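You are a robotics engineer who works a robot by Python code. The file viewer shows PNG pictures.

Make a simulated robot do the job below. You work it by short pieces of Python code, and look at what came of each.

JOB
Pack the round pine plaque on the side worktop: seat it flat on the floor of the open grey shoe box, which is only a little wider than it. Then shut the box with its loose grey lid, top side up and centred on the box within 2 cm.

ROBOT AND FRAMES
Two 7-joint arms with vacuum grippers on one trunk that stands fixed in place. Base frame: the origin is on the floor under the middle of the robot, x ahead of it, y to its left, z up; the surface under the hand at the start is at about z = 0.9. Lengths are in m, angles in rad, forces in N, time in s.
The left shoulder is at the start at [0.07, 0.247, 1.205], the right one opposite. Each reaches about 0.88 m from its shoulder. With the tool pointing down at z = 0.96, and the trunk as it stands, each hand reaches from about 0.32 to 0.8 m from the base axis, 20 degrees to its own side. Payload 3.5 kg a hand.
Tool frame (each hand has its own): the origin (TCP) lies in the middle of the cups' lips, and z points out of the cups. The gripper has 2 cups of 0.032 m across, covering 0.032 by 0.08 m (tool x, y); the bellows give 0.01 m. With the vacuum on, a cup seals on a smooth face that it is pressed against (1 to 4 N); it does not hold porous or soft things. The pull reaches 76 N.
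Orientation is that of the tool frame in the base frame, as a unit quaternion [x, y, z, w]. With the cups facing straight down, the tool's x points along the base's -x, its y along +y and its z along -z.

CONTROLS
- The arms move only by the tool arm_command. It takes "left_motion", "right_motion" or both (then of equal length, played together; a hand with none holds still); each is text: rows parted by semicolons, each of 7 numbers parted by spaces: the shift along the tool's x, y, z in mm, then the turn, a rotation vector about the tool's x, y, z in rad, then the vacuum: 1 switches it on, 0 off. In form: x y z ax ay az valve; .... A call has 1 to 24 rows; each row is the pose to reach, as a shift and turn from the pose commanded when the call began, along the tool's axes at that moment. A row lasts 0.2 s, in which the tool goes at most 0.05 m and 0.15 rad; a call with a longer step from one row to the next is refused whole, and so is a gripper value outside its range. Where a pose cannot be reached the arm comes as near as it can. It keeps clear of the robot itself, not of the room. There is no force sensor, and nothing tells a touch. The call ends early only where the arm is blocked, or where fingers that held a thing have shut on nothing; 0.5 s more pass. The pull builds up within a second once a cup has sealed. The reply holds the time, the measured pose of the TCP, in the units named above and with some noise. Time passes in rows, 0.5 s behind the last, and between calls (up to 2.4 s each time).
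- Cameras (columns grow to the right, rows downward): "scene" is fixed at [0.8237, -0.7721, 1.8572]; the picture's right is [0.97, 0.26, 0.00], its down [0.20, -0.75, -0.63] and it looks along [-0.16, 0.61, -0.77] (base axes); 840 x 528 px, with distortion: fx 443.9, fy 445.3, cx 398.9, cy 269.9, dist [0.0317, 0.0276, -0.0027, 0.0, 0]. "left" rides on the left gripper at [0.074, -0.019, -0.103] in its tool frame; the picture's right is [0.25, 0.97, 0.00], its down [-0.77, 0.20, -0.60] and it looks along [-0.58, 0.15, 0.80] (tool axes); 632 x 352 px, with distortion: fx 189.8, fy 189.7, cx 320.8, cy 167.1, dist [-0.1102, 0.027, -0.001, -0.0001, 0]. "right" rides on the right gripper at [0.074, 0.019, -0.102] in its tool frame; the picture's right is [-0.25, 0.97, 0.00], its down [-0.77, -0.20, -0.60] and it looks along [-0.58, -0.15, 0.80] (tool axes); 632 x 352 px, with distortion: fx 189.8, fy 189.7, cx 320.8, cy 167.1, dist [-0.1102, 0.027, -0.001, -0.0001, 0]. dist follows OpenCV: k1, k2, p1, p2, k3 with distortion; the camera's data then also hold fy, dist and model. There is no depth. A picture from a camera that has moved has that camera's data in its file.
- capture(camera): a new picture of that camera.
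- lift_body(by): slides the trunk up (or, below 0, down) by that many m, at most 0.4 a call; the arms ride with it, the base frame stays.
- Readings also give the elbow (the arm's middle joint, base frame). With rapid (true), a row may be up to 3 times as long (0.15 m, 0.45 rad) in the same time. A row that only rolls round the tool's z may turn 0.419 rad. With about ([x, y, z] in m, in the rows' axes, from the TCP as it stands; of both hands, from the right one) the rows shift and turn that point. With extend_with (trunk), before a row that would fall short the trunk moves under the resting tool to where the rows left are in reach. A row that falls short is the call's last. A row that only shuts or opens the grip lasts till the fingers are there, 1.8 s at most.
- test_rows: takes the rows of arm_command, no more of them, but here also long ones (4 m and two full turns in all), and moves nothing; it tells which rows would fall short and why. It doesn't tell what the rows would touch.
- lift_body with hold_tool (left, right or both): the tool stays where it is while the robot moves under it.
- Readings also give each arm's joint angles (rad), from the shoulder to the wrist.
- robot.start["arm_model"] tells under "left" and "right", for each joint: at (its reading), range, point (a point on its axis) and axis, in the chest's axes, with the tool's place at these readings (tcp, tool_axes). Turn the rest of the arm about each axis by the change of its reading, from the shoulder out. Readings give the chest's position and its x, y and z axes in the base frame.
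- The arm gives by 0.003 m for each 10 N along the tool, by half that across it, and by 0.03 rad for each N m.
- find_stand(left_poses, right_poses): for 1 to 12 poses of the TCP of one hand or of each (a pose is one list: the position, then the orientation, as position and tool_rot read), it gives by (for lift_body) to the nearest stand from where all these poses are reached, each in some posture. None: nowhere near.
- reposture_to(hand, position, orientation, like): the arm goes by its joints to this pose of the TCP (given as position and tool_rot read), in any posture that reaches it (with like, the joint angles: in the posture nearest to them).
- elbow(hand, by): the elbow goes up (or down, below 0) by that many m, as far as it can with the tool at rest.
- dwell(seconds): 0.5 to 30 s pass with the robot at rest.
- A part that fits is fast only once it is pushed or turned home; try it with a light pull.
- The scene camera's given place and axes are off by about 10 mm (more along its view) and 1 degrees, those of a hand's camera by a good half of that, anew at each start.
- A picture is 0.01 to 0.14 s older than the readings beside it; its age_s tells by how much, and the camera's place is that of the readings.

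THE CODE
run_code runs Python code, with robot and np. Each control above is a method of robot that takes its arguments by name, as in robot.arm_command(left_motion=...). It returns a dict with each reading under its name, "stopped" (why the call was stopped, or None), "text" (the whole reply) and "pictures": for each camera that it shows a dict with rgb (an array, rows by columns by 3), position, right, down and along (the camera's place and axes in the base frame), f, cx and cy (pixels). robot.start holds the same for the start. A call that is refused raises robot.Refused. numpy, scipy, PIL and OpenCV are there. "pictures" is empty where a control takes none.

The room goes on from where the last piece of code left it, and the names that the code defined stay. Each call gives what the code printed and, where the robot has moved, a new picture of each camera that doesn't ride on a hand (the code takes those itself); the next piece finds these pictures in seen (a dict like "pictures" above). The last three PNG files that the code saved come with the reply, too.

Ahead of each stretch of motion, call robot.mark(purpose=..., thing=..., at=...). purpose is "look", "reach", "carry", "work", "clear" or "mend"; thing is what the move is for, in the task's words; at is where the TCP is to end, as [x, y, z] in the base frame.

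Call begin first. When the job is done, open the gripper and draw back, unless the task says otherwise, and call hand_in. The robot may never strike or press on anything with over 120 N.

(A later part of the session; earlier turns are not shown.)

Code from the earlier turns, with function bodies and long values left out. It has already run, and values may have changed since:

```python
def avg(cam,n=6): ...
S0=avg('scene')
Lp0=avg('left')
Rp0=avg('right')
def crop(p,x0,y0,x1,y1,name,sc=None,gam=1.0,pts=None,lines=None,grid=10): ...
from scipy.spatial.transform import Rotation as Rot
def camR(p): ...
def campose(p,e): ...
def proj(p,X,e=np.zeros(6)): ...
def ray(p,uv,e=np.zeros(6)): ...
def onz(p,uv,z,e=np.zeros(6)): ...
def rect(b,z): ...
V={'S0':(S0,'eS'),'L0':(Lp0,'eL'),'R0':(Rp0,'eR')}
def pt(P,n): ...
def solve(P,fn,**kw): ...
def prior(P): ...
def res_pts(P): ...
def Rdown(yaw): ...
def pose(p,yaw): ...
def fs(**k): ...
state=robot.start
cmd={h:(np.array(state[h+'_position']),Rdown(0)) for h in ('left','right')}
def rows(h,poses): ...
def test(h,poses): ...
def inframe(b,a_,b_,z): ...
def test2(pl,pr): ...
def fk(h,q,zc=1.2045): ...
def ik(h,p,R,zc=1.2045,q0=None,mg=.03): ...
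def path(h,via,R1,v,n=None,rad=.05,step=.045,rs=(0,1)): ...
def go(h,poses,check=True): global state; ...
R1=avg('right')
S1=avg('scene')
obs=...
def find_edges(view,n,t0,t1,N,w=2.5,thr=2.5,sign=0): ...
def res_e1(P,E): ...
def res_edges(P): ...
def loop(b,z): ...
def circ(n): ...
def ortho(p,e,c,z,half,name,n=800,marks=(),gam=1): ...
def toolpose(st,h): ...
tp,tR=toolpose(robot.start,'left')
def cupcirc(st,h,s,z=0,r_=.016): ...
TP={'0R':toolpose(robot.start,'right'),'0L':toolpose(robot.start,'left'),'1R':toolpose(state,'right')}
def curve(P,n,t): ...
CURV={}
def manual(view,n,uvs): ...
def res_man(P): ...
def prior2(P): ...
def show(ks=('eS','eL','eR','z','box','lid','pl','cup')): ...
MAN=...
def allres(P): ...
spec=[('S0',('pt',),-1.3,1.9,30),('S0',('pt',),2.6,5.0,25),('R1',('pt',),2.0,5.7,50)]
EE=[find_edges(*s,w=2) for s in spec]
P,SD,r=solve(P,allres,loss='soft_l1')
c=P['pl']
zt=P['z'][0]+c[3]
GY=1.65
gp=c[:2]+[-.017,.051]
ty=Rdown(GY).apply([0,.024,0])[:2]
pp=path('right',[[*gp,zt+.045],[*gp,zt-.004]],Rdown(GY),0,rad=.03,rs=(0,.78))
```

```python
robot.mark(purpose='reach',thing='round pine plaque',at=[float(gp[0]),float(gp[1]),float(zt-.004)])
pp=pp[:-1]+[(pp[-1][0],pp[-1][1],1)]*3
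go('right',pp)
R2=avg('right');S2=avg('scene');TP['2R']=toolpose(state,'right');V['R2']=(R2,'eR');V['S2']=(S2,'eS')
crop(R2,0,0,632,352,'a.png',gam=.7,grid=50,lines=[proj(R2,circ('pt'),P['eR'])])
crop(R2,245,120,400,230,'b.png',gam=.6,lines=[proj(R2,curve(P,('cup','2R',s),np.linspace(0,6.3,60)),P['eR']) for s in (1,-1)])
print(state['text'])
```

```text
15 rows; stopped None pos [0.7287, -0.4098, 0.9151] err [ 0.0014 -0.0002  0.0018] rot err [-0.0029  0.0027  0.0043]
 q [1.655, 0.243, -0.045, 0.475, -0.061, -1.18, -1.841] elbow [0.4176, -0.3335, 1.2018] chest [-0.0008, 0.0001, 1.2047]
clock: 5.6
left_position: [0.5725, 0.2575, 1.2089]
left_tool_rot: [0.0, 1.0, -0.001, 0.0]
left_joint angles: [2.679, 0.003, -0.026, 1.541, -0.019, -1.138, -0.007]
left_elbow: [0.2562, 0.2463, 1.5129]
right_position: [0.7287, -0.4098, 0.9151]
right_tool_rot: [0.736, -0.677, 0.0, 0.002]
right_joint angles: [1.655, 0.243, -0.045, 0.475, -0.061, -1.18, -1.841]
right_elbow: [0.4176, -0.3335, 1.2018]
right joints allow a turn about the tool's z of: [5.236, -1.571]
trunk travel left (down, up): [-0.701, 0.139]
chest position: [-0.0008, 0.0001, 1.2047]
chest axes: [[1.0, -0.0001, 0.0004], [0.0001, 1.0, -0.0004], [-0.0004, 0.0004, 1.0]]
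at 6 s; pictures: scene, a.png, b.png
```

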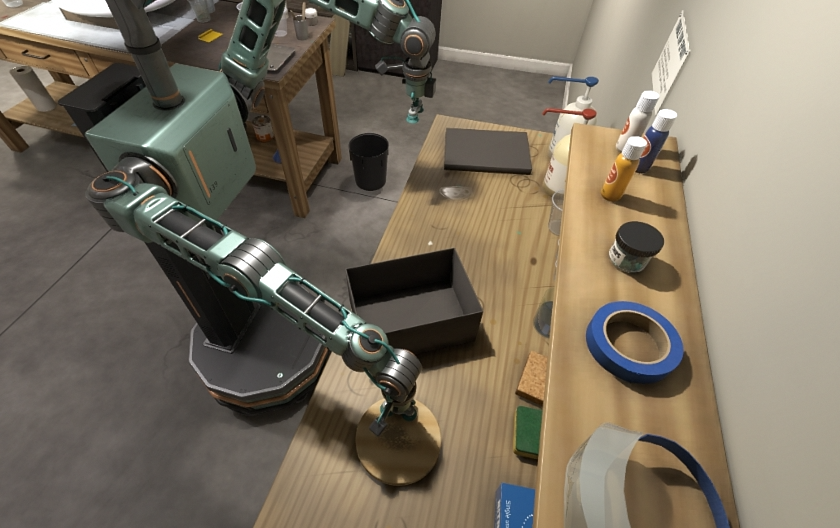

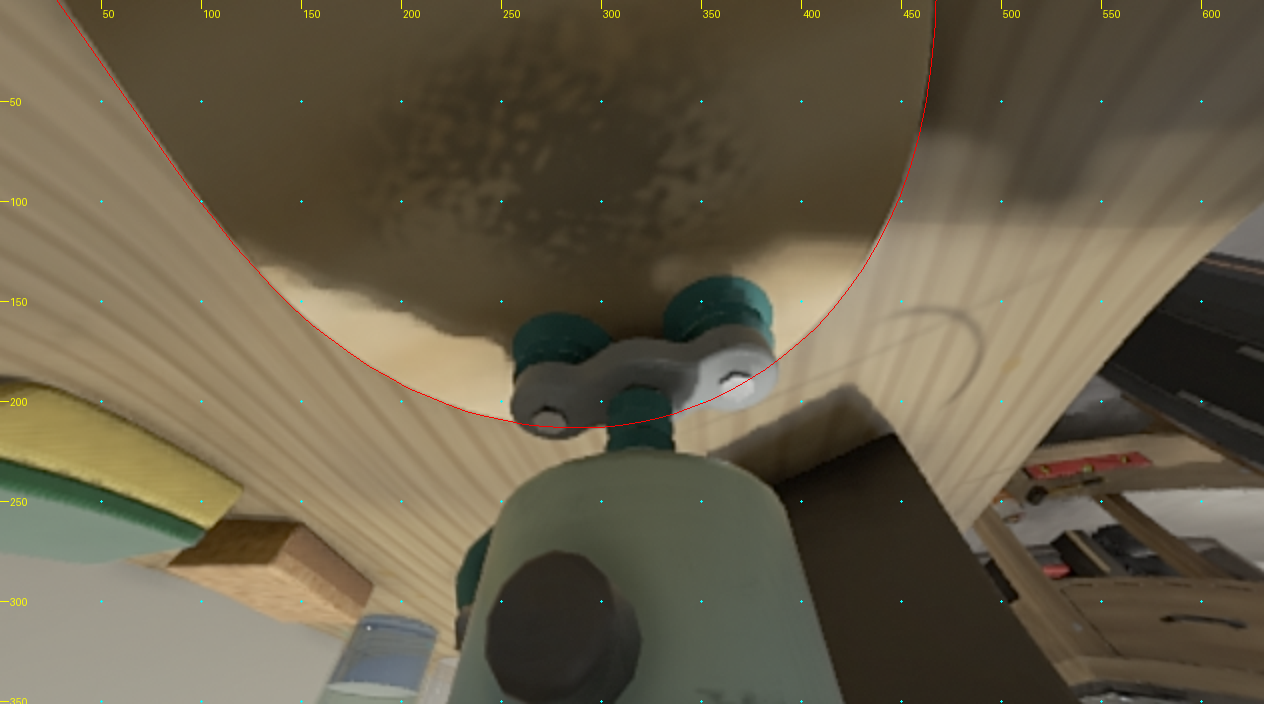

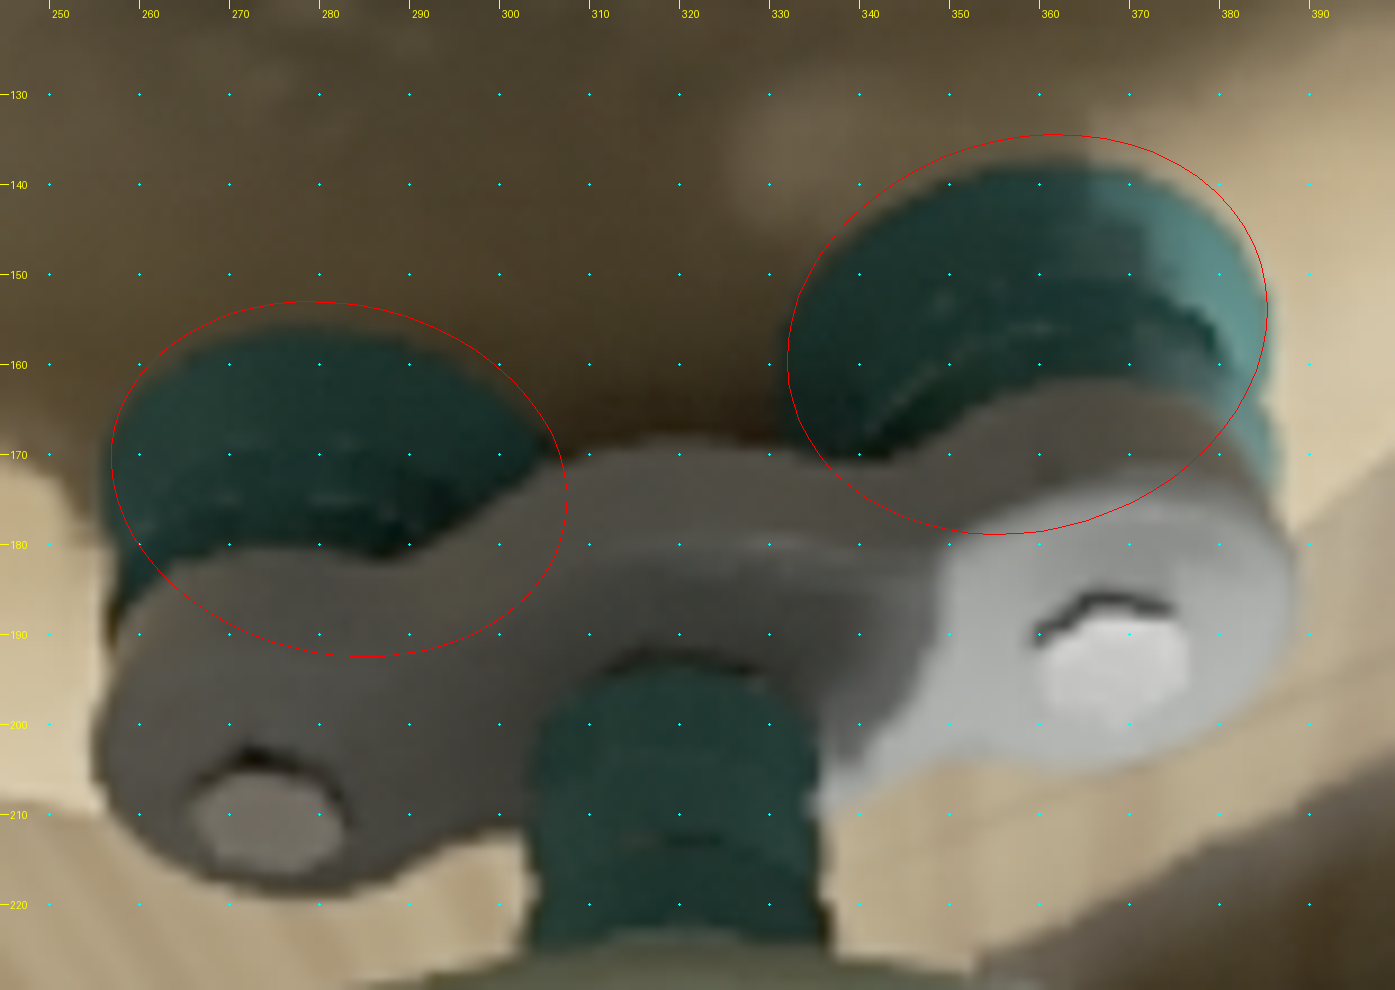

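```python
obs+=[('R2','bb3',447,216)]
EE.append(find_edges('R2',('pt',),-.9,1.2,30,w=3));EE.append(find_edges('R2',('pt',),2.35,3.9,30,w=3))
P,SD,r=solve(P,allres,loss='soft_l1');show(('eR','z','box','pl'))
tp,tR=TP['2R'];c=P['pl'];pl_t=tR.inv().apply(np.r_[c[:2],P['z'][0]+c[3]]-tp);print(pl_t)
BY=P['box'][2];ptgt=inframe(P['box'],-.004,0,.92);tg=ptgt-Rdown(BY).apply([pl_t[0],pl_t[1],0]);print(tg)
robot.mark(purpose='carry',thing='round pine plaque',at=[float(x) for x in tg])
go('right',path('right',[[*gp,.99],[gp[0]-.004,gp[1]+.015,1.075]],Rdown(1.2),1,rs=(.12,1),step=.035))
R3=avg('right');S3=avg('scene');TP['3R']=toolpose(state,'right');V['R3']=(R3,'eR');V['S3']=(S3,'eS')
def held_pl(P,n,t):
    tp,tR=TP[n[1]];g=P[n[2]];r_=P['pl'][2]
    return tp+tR.apply(g[:3]+Rot.from_rotvec([g[3],g[4],0]).apply(np.stack([r_*np.cos(t),r_*np.sin(t),0*t],1)))
CURV['hp']=held_pl;P['g3']=np.r_[pl_t[:2],0,0,0]
tt=np.linspace(0,6.3,80)
crop(R3,0,0,632,352,'a.png',gam=.7,grid=50,lines=[proj(R3,curve(P,('hp','3R','g3'),tt),P['eR'])])
```

```text
eR [-0.0025  0.001   0.0112  0.007   0.0194 -0.0003] [0.0002 0.0015 0.002  0.0016 0.0012 0.0015]
z [0.9004] [0.0025]
box [ 0.6873 -0.1653  0.5449  0.278   0.1968  0.1293] [0.0003 0.0004 0.0017 0.0005 0.0003 0.0005]
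pl [ 0.7446 -0.4605  0.089   0.0155] [0.0002 0.0002 0.0002 0.0006]
[ 0.0518 -0.0116 -0.0008]
[ 0.7222 -0.1306  0.92  ]
7 rows; stopped None pos [0.7234, -0.3927, 1.0757] err [0.0001 0.0019 0.0007] rot err [-0.0005 -0.0028 -0.0007]
 q [1.981, 0.197, -0.007, 0.644, 0.284, -1.319, -1.658] elbow [0.4061, -0.319, 1.3147] chest [0.001, 0.0007, 1.2044]
at 8 s; pictures: scene, a.png
```

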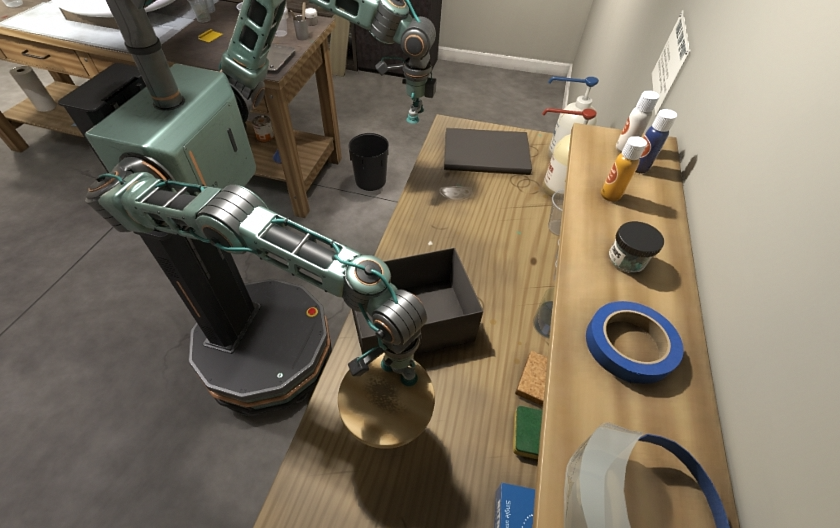

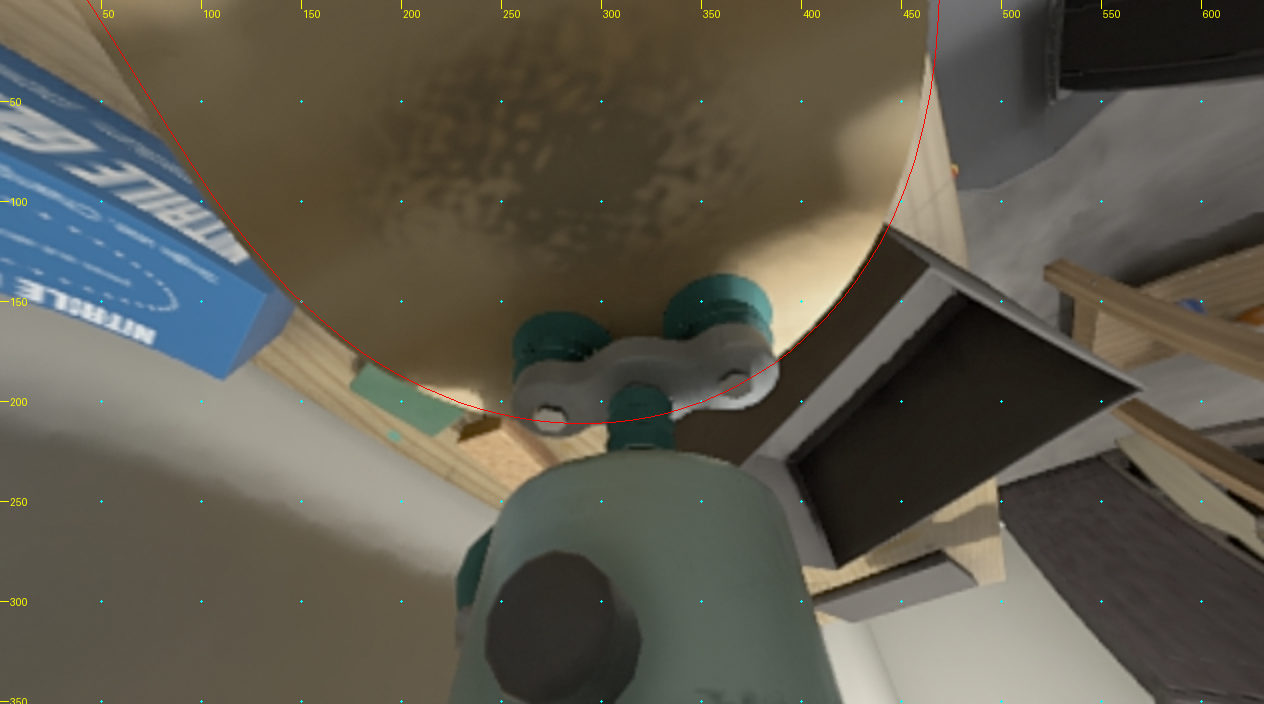

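```python
crop(R3,380,90,600,320,'b.png',gam=.6,lines=[proj(R3,loop(P['box'],P['z'][0]+P['box'][5]),P['eR'])],grid=20)
E3=[find_edges('R3',('hp','3R','g3'),1.2,2.45,30,w=7),find_edges('R3',('hp','3R','g3'),3.5,5.1,30,w=7),find_edges('S3',('hp','3R','g3'),-2.6,1.3,50,w=3),
    find_edges('R3',('bt0','bt1'),.1,.9,20,w=3),find_edges('R3',('bt3','bt0'),.03,.2,8,w=3)]
EE+=E3
P,SD,r=solve(P,allres,loss='soft_l1');show(('eS','eR','z','box','pl','g3'))
for E in EE[-7:]:
    if len(E[2]): x=res_e1(P,E);print(E[0],E[1],len(x),round(np.median(x),2),round(x.std(),2))
crop(R3,0,0,632,352,'a.png',gam=.7,grid=50,lines=[proj(R3,curve(P,('hp','3R','g3'),tt),P['eR'])],pts=np.concatenate([E[2][:,1:3] for E in E3 if E[0]=='R3']))
crop(S3,325,335,450,460,'c.png',gam=.7,lines=[proj(S3,curve(P,('hp','3R','g3'),tt),P['eS'])],pts=E3[2][2][:,1:3])
```

```text
eS [ 0.0085 -0.0064 -0.0003 -0.0055 -0.0124 -0.0279] [0.0021 0.0024 0.0022 0.0017 0.002  0.0013]
eR [-0.0027  0.0011  0.0112  0.0067  0.0216 -0.    ] [0.0002 0.0015 0.002  0.0015 0.0014 0.0015]
z [0.9006] [0.0025]
box [ 0.6876 -0.1645  0.5442  0.2779  0.1964  0.1294] [0.0003 0.0004 0.0019 0.0005 0.0003 0.0005]
pl [ 0.7445 -0.4602  0.089   0.0153] [0.0002 0.0002 0.0002 0.0006]
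g3 [ 0.0527 -0.0132 -0.0004  0.0065 -0.0055] [0.0005 0.0006 0.0024 0.0079 0.0063]
R2 ('pt',) 23 0.01 0.15
R2 ('pt',) 20 0.1 0.4
R3 ('hp', '3R', 'g3') 24 -0.02 2.44
R3 ('hp', '3R', 'g3') 27 0.07 2.03
S3 ('hp', '3R', 'g3') 40 0.23 0.74
R3 ('bt0', 'bt1') 20 -0.39 0.23
R3 ('bt3', 'bt0') 8 -0.76 0.07
at 8 s; pictures: b.png, a.png, c.png
```

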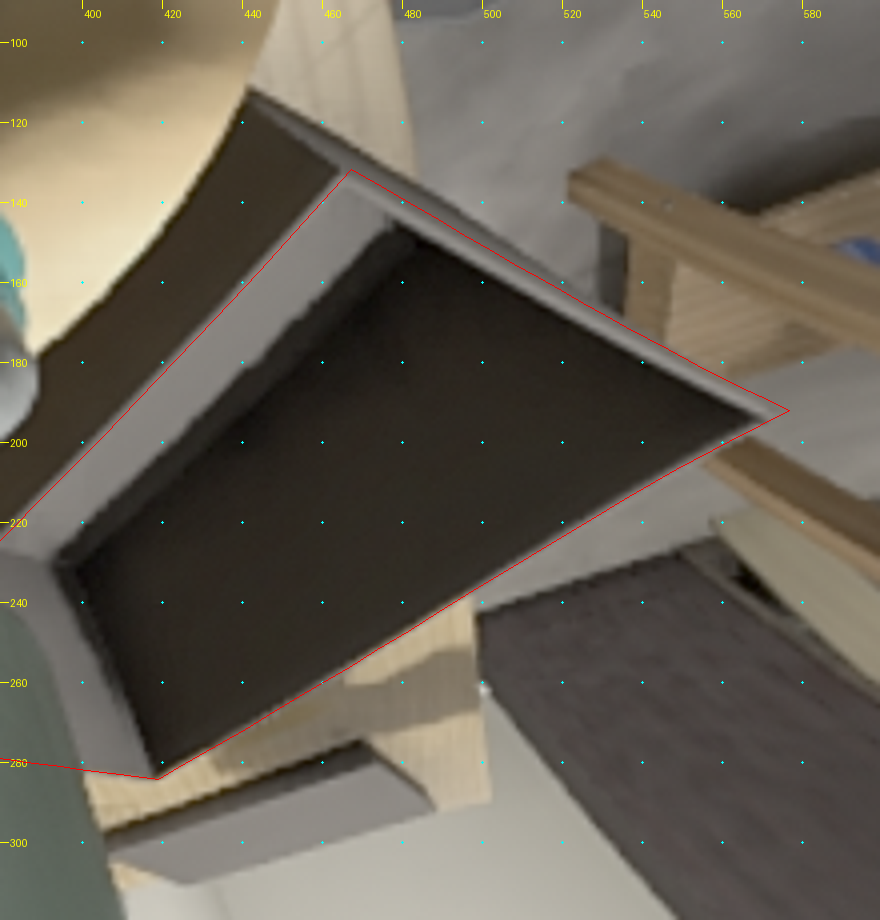

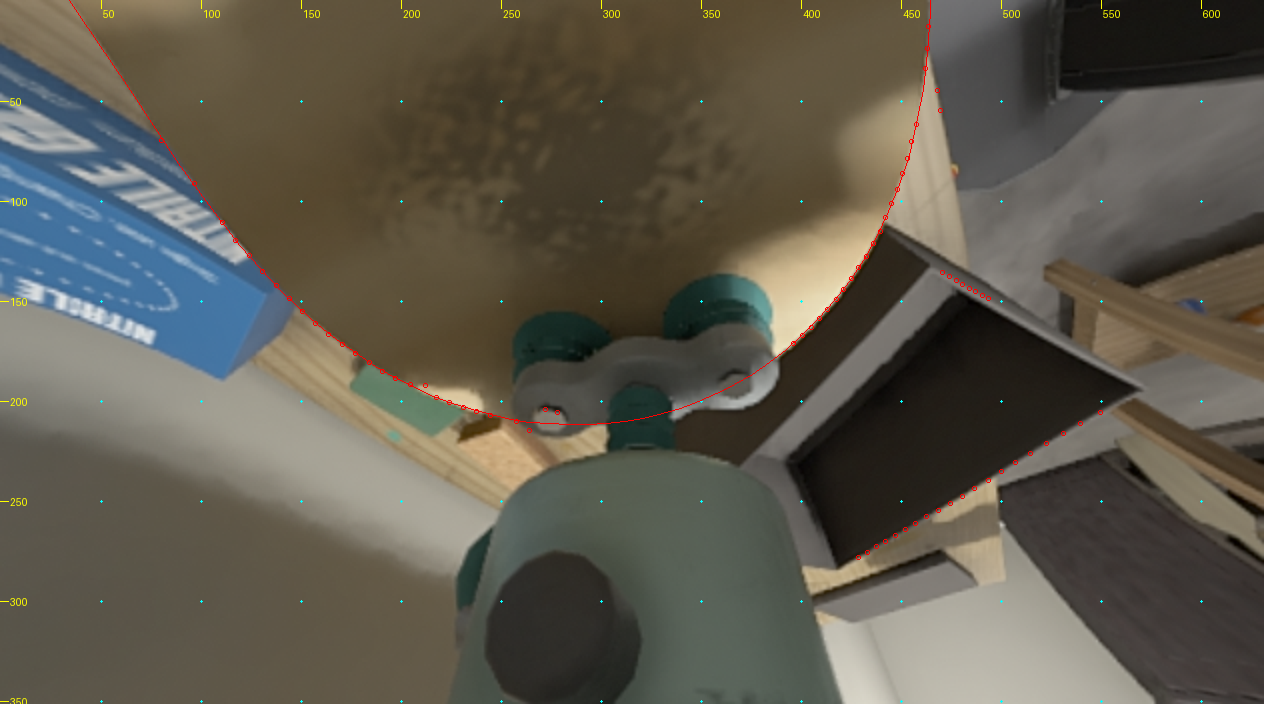

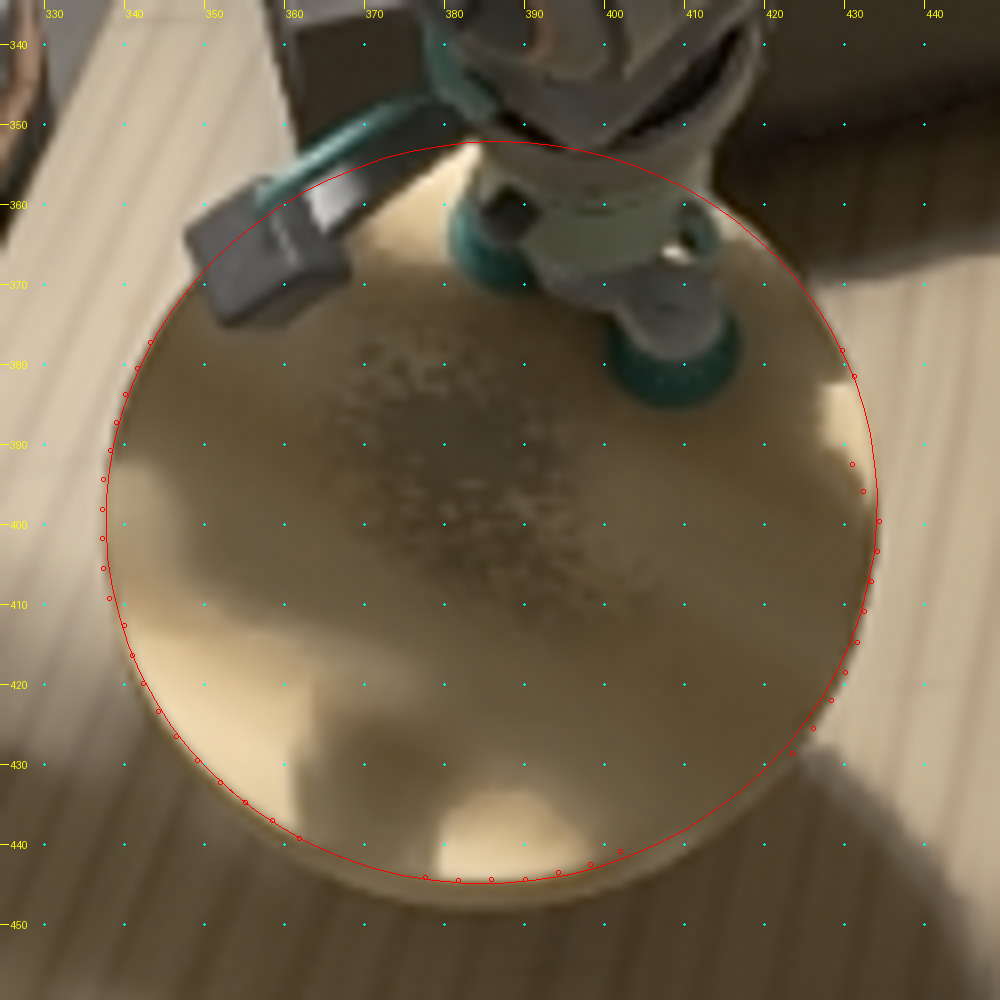

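```python
g=P['g3'];BY=float(P['box'][2]);ptgt=inframe(P['box'],-.004,0,.92);tg=ptgt-Rdown(BY).apply([g[0],g[1],0]);print(tg)
pp=path('right',[[tg[0],tg[1],1.078],[tg[0],tg[1],1.056]],Rdown(BY),1,rad=.04,step=.04)
print(test('right',pp+[([tg[0],tg[1],z],Rdown(BY),1) for z in (1.01,.96,.915)]))
go('right',pp)
R4=avg('right');S4=avg('scene');TP['4R']=toolpose(state,'right');V['R4']=(R4,'eR');V['S4']=(S4,'eS')
zr=P['z'][0]+P['box'][5]
crop(R4,0,0,632,352,'a.png',gam=.6,grid=50,lines=[proj(R4,curve(P,('hp','4R','g3'),tt),P['eR']),proj(R4,loop(P['box'],zr)[4:56],P['eR'])])
crop(R4,0,0,632,352,'b.png',gam=.6,grid=50)
crop(S4,335,215,505,375,'c.png',gam=.6,lines=[proj(S4,curve(P,('hp','4R','g3'),tt),P['eS'])])
```

```text
[ 0.7225 -0.128   0.92  ]
every row is in reach
9 rows; stopped None pos [0.724, -0.1284, 1.0545] err [ 0.0015 -0.0004 -0.0015] rot err [ 0.0055 -0.0047  0.0006]
 q [1.918, -0.183, 0.271, 0.581, 0.686, -1.267, -0.944] elbow [0.4112, -0.175, 1.2978] chest [0.0008, 0.0006, 1.2043]
at 10 s; pictures: scene, a.png, b.png, c.png
```

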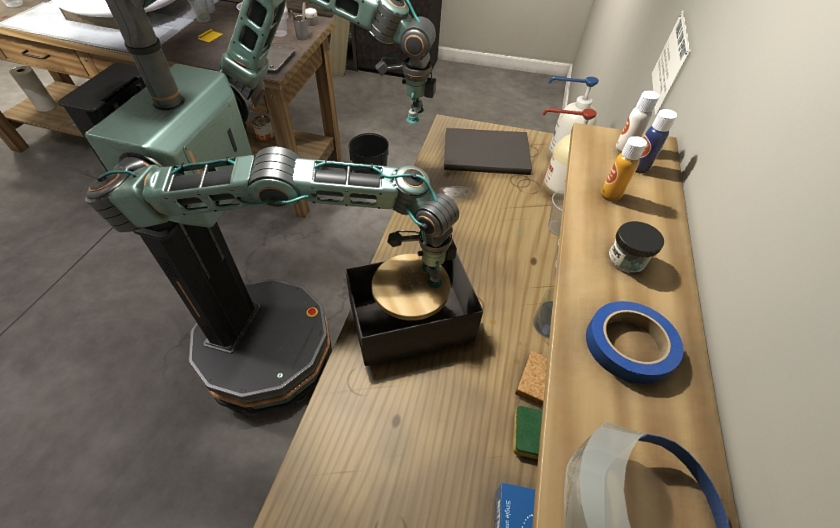

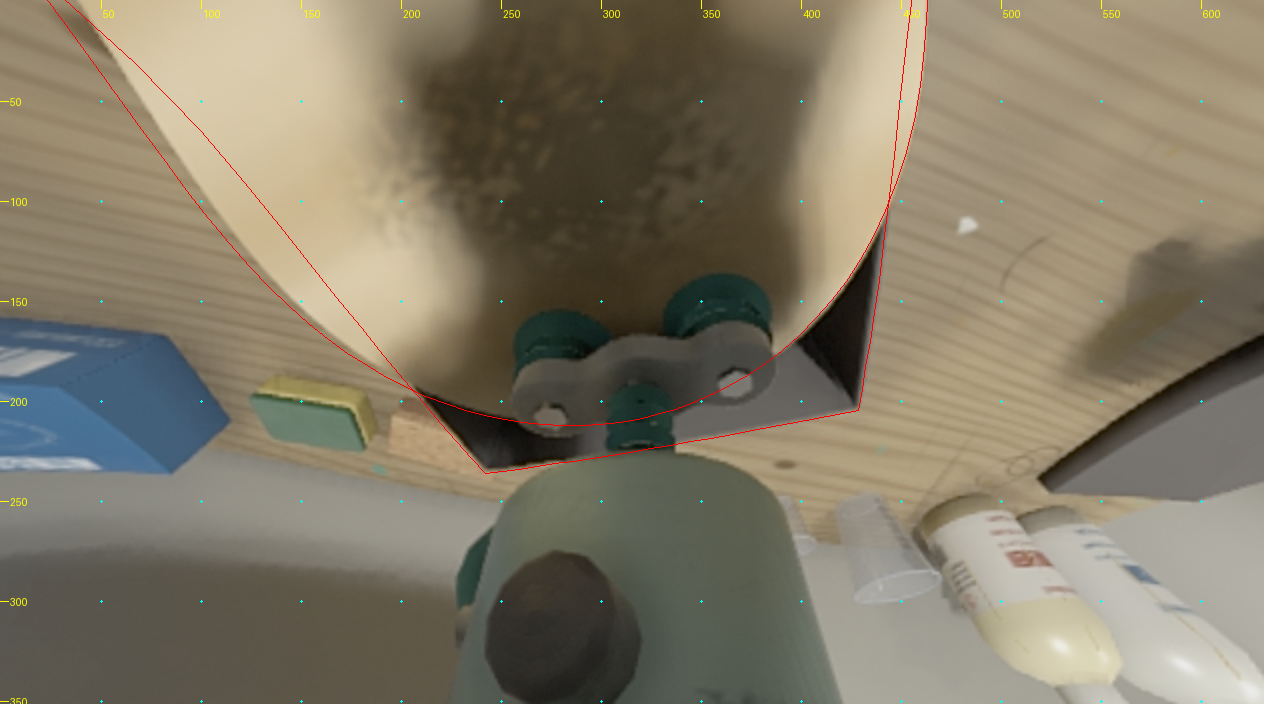

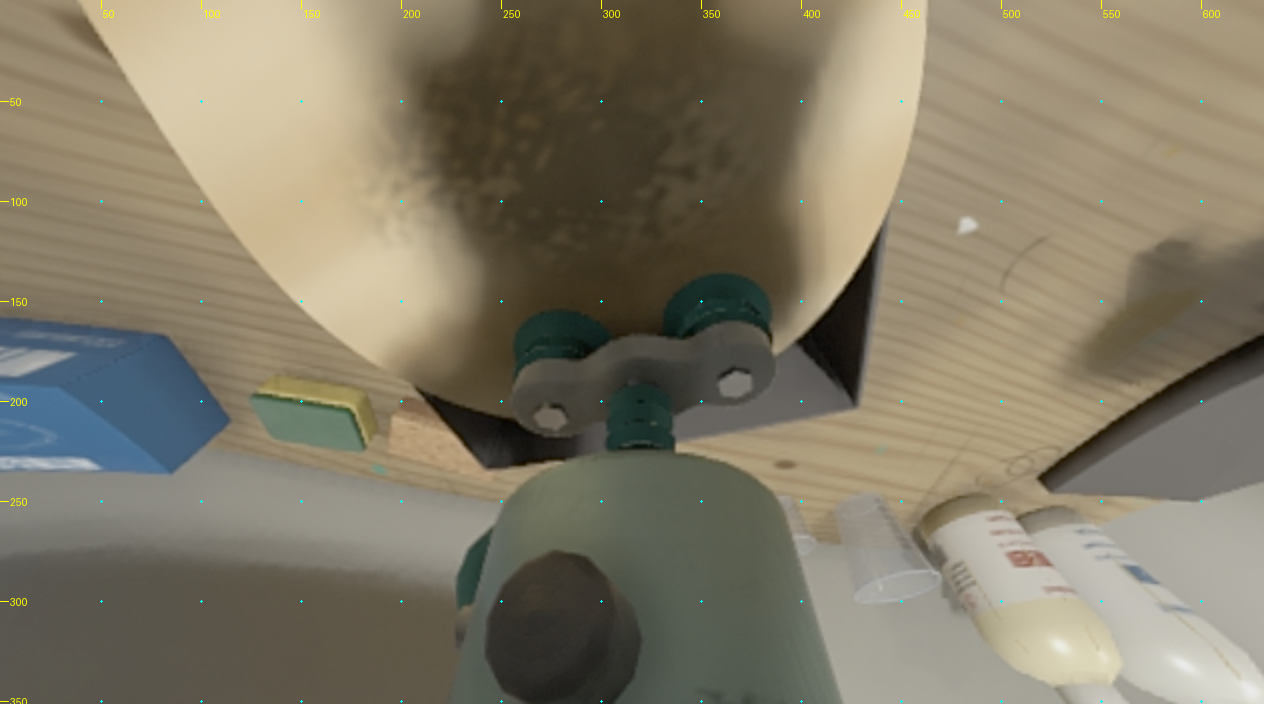

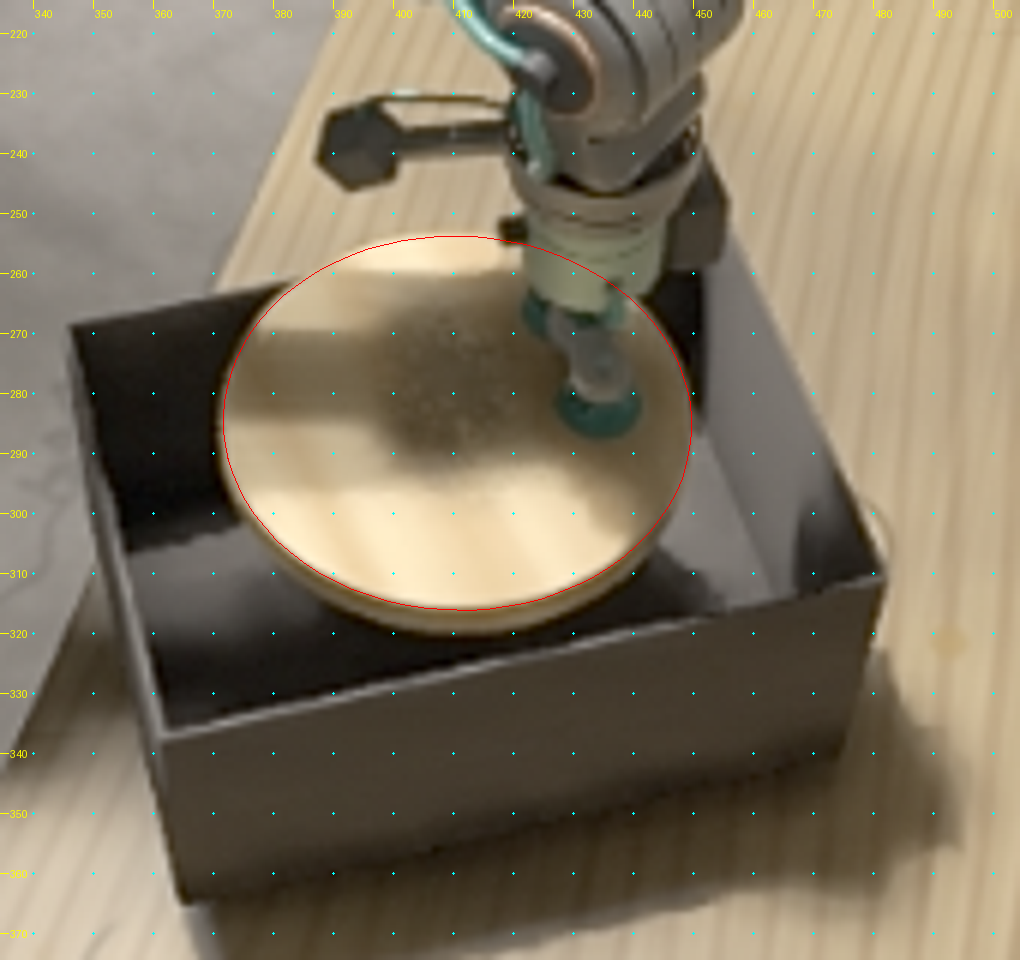

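```python
R4b=avg('right');S4b=avg('scene');print(R4['position'],R4b['position'],R4['along'],R4b['along'])
# tool pose from the camera's data
tp,tR=TP['0R'];MT={'right':(tR.inv().apply(Rp0['position']-tp),tR.inv().as_matrix()@camR(Rp0))}
tp,tR=TP['0L'];MT['left']=(tR.inv().apply(Lp0['position']-tp),tR.inv().as_matrix()@camR(Lp0))
ms=[(TP[k][1].inv().apply(p['position']-TP[k][0]),TP[k][1].inv().as_matrix()@camR(p)) for k,p in (('0R',Rp0),('1R',R1),('2R',R2),('3R',R3),('4R',R4))]
print(np.array([m[0] for m in ms]))
MT['right']=(np.mean([m[0] for m in ms],0),Rot.from_matrix([m[1] for m in ms]).mean().as_matrix())
def tool_from(p,h):
    R=camR(p)@MT[h][1].T;return p['position']-R@MT[h][0],Rot.from_matrix(R)
for k,p in (('0R',Rp0),('1R',R1),('2R',R2),('3R',R3),('4R',R4b)): TP[k]=tool_from(p,'right')
R4=R4b;S4=S4b;V['R4']=(R4,'eR');V['S4']=(S4,'eS');print(TP['4R'][0],(TP['4R'][1]*cmd['right'][1].inv()).as_rotvec())
P['g4']=P['g3'].copy()
E4=[find_edges('R4',('hp','4R','g4'),1.2,2.45,30,w=5),find_edges('R4',('hp','4R','g4'),3.6,5.1,30,w=6),find_edges('S4',('hp','4R','g4'),-2.6,1.5,50,w=2),
    find_edges('R4',('bt0','bt1'),.65,.95,20,w=2),find_edges('R4',('bt1','bt2'),.05,.38,20,w=3),find_edges('R4',('bt1','bt2'),.85,.95,6,w=3),find_edges('R4',('bt2','bt3'),.03,.2,10,w=3)]
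EE+=E4
obs+=[('R4','m0',483,112),('R4','m1',392,231.7)]
P,SD,r=solve(P,allres,loss='soft_l1');show(('eS','eR','z','box','pl','g3','g4'))
for E in E4:
    if len(E[2]): x=res_e1(P,E);print(E[0],E[1],len(x),round(np.median(x),2),round(x.std(),2))
def tobox(X):
    b=P['box'];return Rot.from_euler('z',-b[2]).apply(np.atleast_2d(X)-[b[0],b[1],0])
X=tobox(curve(P,('hp','4R','g4'),tt));print(X.min(0),X.max(0))
crop(R4,330,70,470,230,'a.png',gam=.6,lines=[proj(R4,curve(P,('hp','4R','g4'),tt),P['eR']),proj(R4,loop(P['box'],zr)[4:56],P['eR'])])
crop(R4,170,160,290,250,'b.png',gam=.6,lines=[proj(R4,curve(P,('hp','4R','g4'),tt),P['eR']),proj(R4,loop(P['box'],zr)[4:56],P['eR'])])
```

```text
[ 0.6502 -0.1501  1.1548] [ 0.6502 -0.1501  1.1548] [ 0.5821  0.1752 -0.794 ] [ 0.5821  0.1752 -0.794 ]
[[ 0.0745  0.0215 -0.1016]
 [ 0.0744  0.0211 -0.1017]
 [ 0.0743  0.0207 -0.1012]
 [ 0.0753  0.0181 -0.1018]
 [ 0.0737  0.0199 -0.1008]]
[ 0.7247 -0.1284  1.0537] [ 0.0046 -0.003   0.0001]
eS [ 0.0088 -0.0069  0.0008 -0.0059 -0.0127 -0.0267] [0.002  0.0022 0.0021 0.0015 0.0018 0.0012]
eR [-0.0015  0.0015  0.0103  0.007   0.0178 -0.0023] [0.0002 0.0015 0.0019 0.0012 0.001  0.0008]
z [0.9002] [0.0025]
box [ 0.6873 -0.1645  0.5448  0.278   0.196   0.1296] [0.0002 0.0002 0.0012 0.0003 0.0003 0.0005]
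pl [ 0.7441 -0.4602  0.0889  0.017 ] [0.0002 0.0002 0.0002 0.0005]
g3 [ 0.052  -0.011  -0.0014  0.0055 -0.0025] [0.0005 0.0006 0.0024 0.0078 0.0061]
g4 [ 0.0532 -0.0114 -0.0006  0.0006 -0.0214] [0.0006 0.0006 0.0024 0.0076 0.0069]
R4 ('hp', '4R', 'g4') 24 0.03 0.15
R4 ('hp', '4R', 'g4') 27 -0.02 1.24
S4 ('hp', '4R', 'g4') 50 0.06 0.53
R4 ('bt0', 'bt1') 11 -0.3 0.86
R4 ('bt1', 'bt2') 20 0.02 0.17
R4 ('bt1', 'bt2') 6 0.08 0.18
R4 ('bt2', 'bt3') 10 -0.23 0.08
[-0.0914 -0.0888  1.0517] [0.0863 0.089  1.0564]
at 10 s; pictures: a.png, b.png
```

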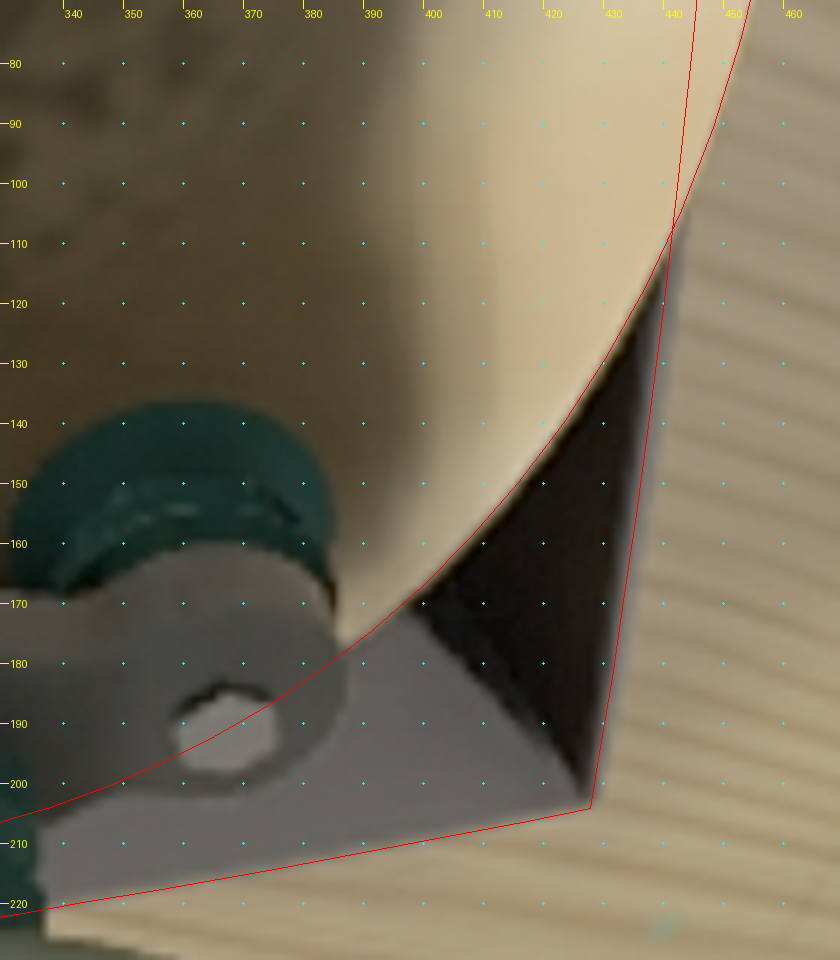

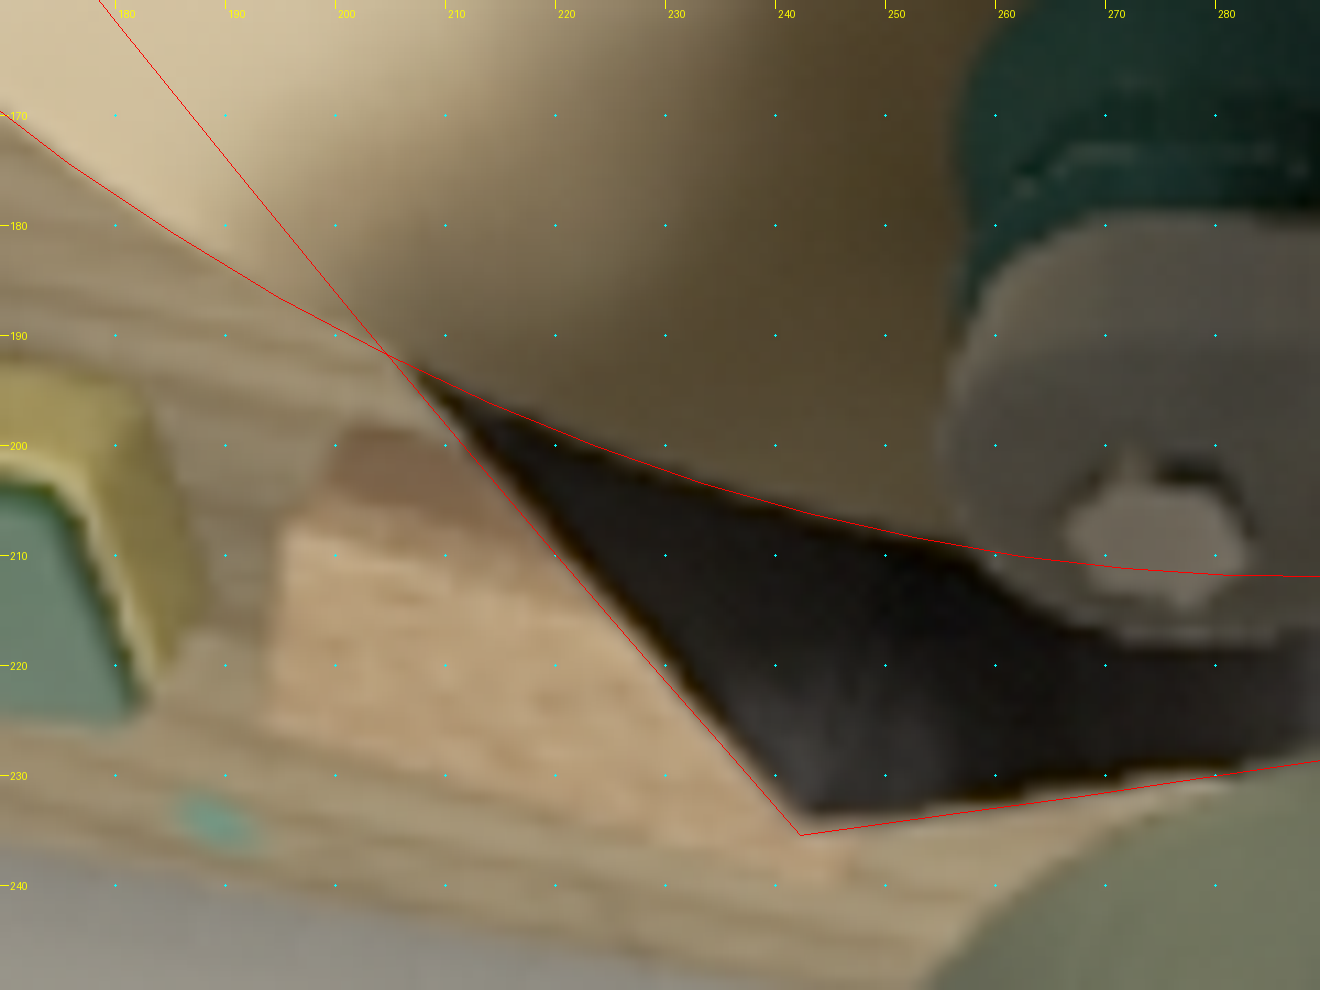

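```python
tg=np.array([cmd['right'][0][0]-.0003,cmd['right'][0][1]+.0004,.918])
robot.mark(purpose='carry',thing='round pine plaque',at=[float(x) for x in tg])
go('right',[([tg[0],tg[1],z],Rdown(BY),1) for z in (1.049,1.037,1.02,.998,.974,.952,.936,.926,.921,.918)])
R5=avg('right');S5=avg('scene');TP['5R']=tool_from(R5,'right');V['R5']=(R5,'eR');V['S5']=(S5,'eS')
crop(R5,0,0,632,352,'a.png',gam=.6,grid=50,lines=[proj(R5,curve(P,('hp','5R','g4'),tt),P['eR'])])
crop(R5,245,120,400,230,'b.png',gam=.6,lines=[proj(R5,curve(P,('cup','5R',s),tt),P['eR']) for s in (1,-1)])
crop(S5,335,215,505,375,'c.png',gam=.6,lines=[proj(S5,curve(P,('hp','5R','g4'),tt),P['eS']),proj(S5,loop(P['box'],zr),P['eS'])])
```

```text
10 rows; stopped None pos [0.7204, -0.1277, 0.9197] err [-0.0018 -0.0001  0.0017] rot err [0.0019 0.0005 0.0006]
 q [1.693, -0.175, 0.312, 0.534, 0.642, -1.077, -0.916] elbow [0.4236, -0.175, 1.2152] chest [-0.0007, 0.0001, 1.2047]
at 12 s; pictures: scene, a.png, b.png, c.png
```

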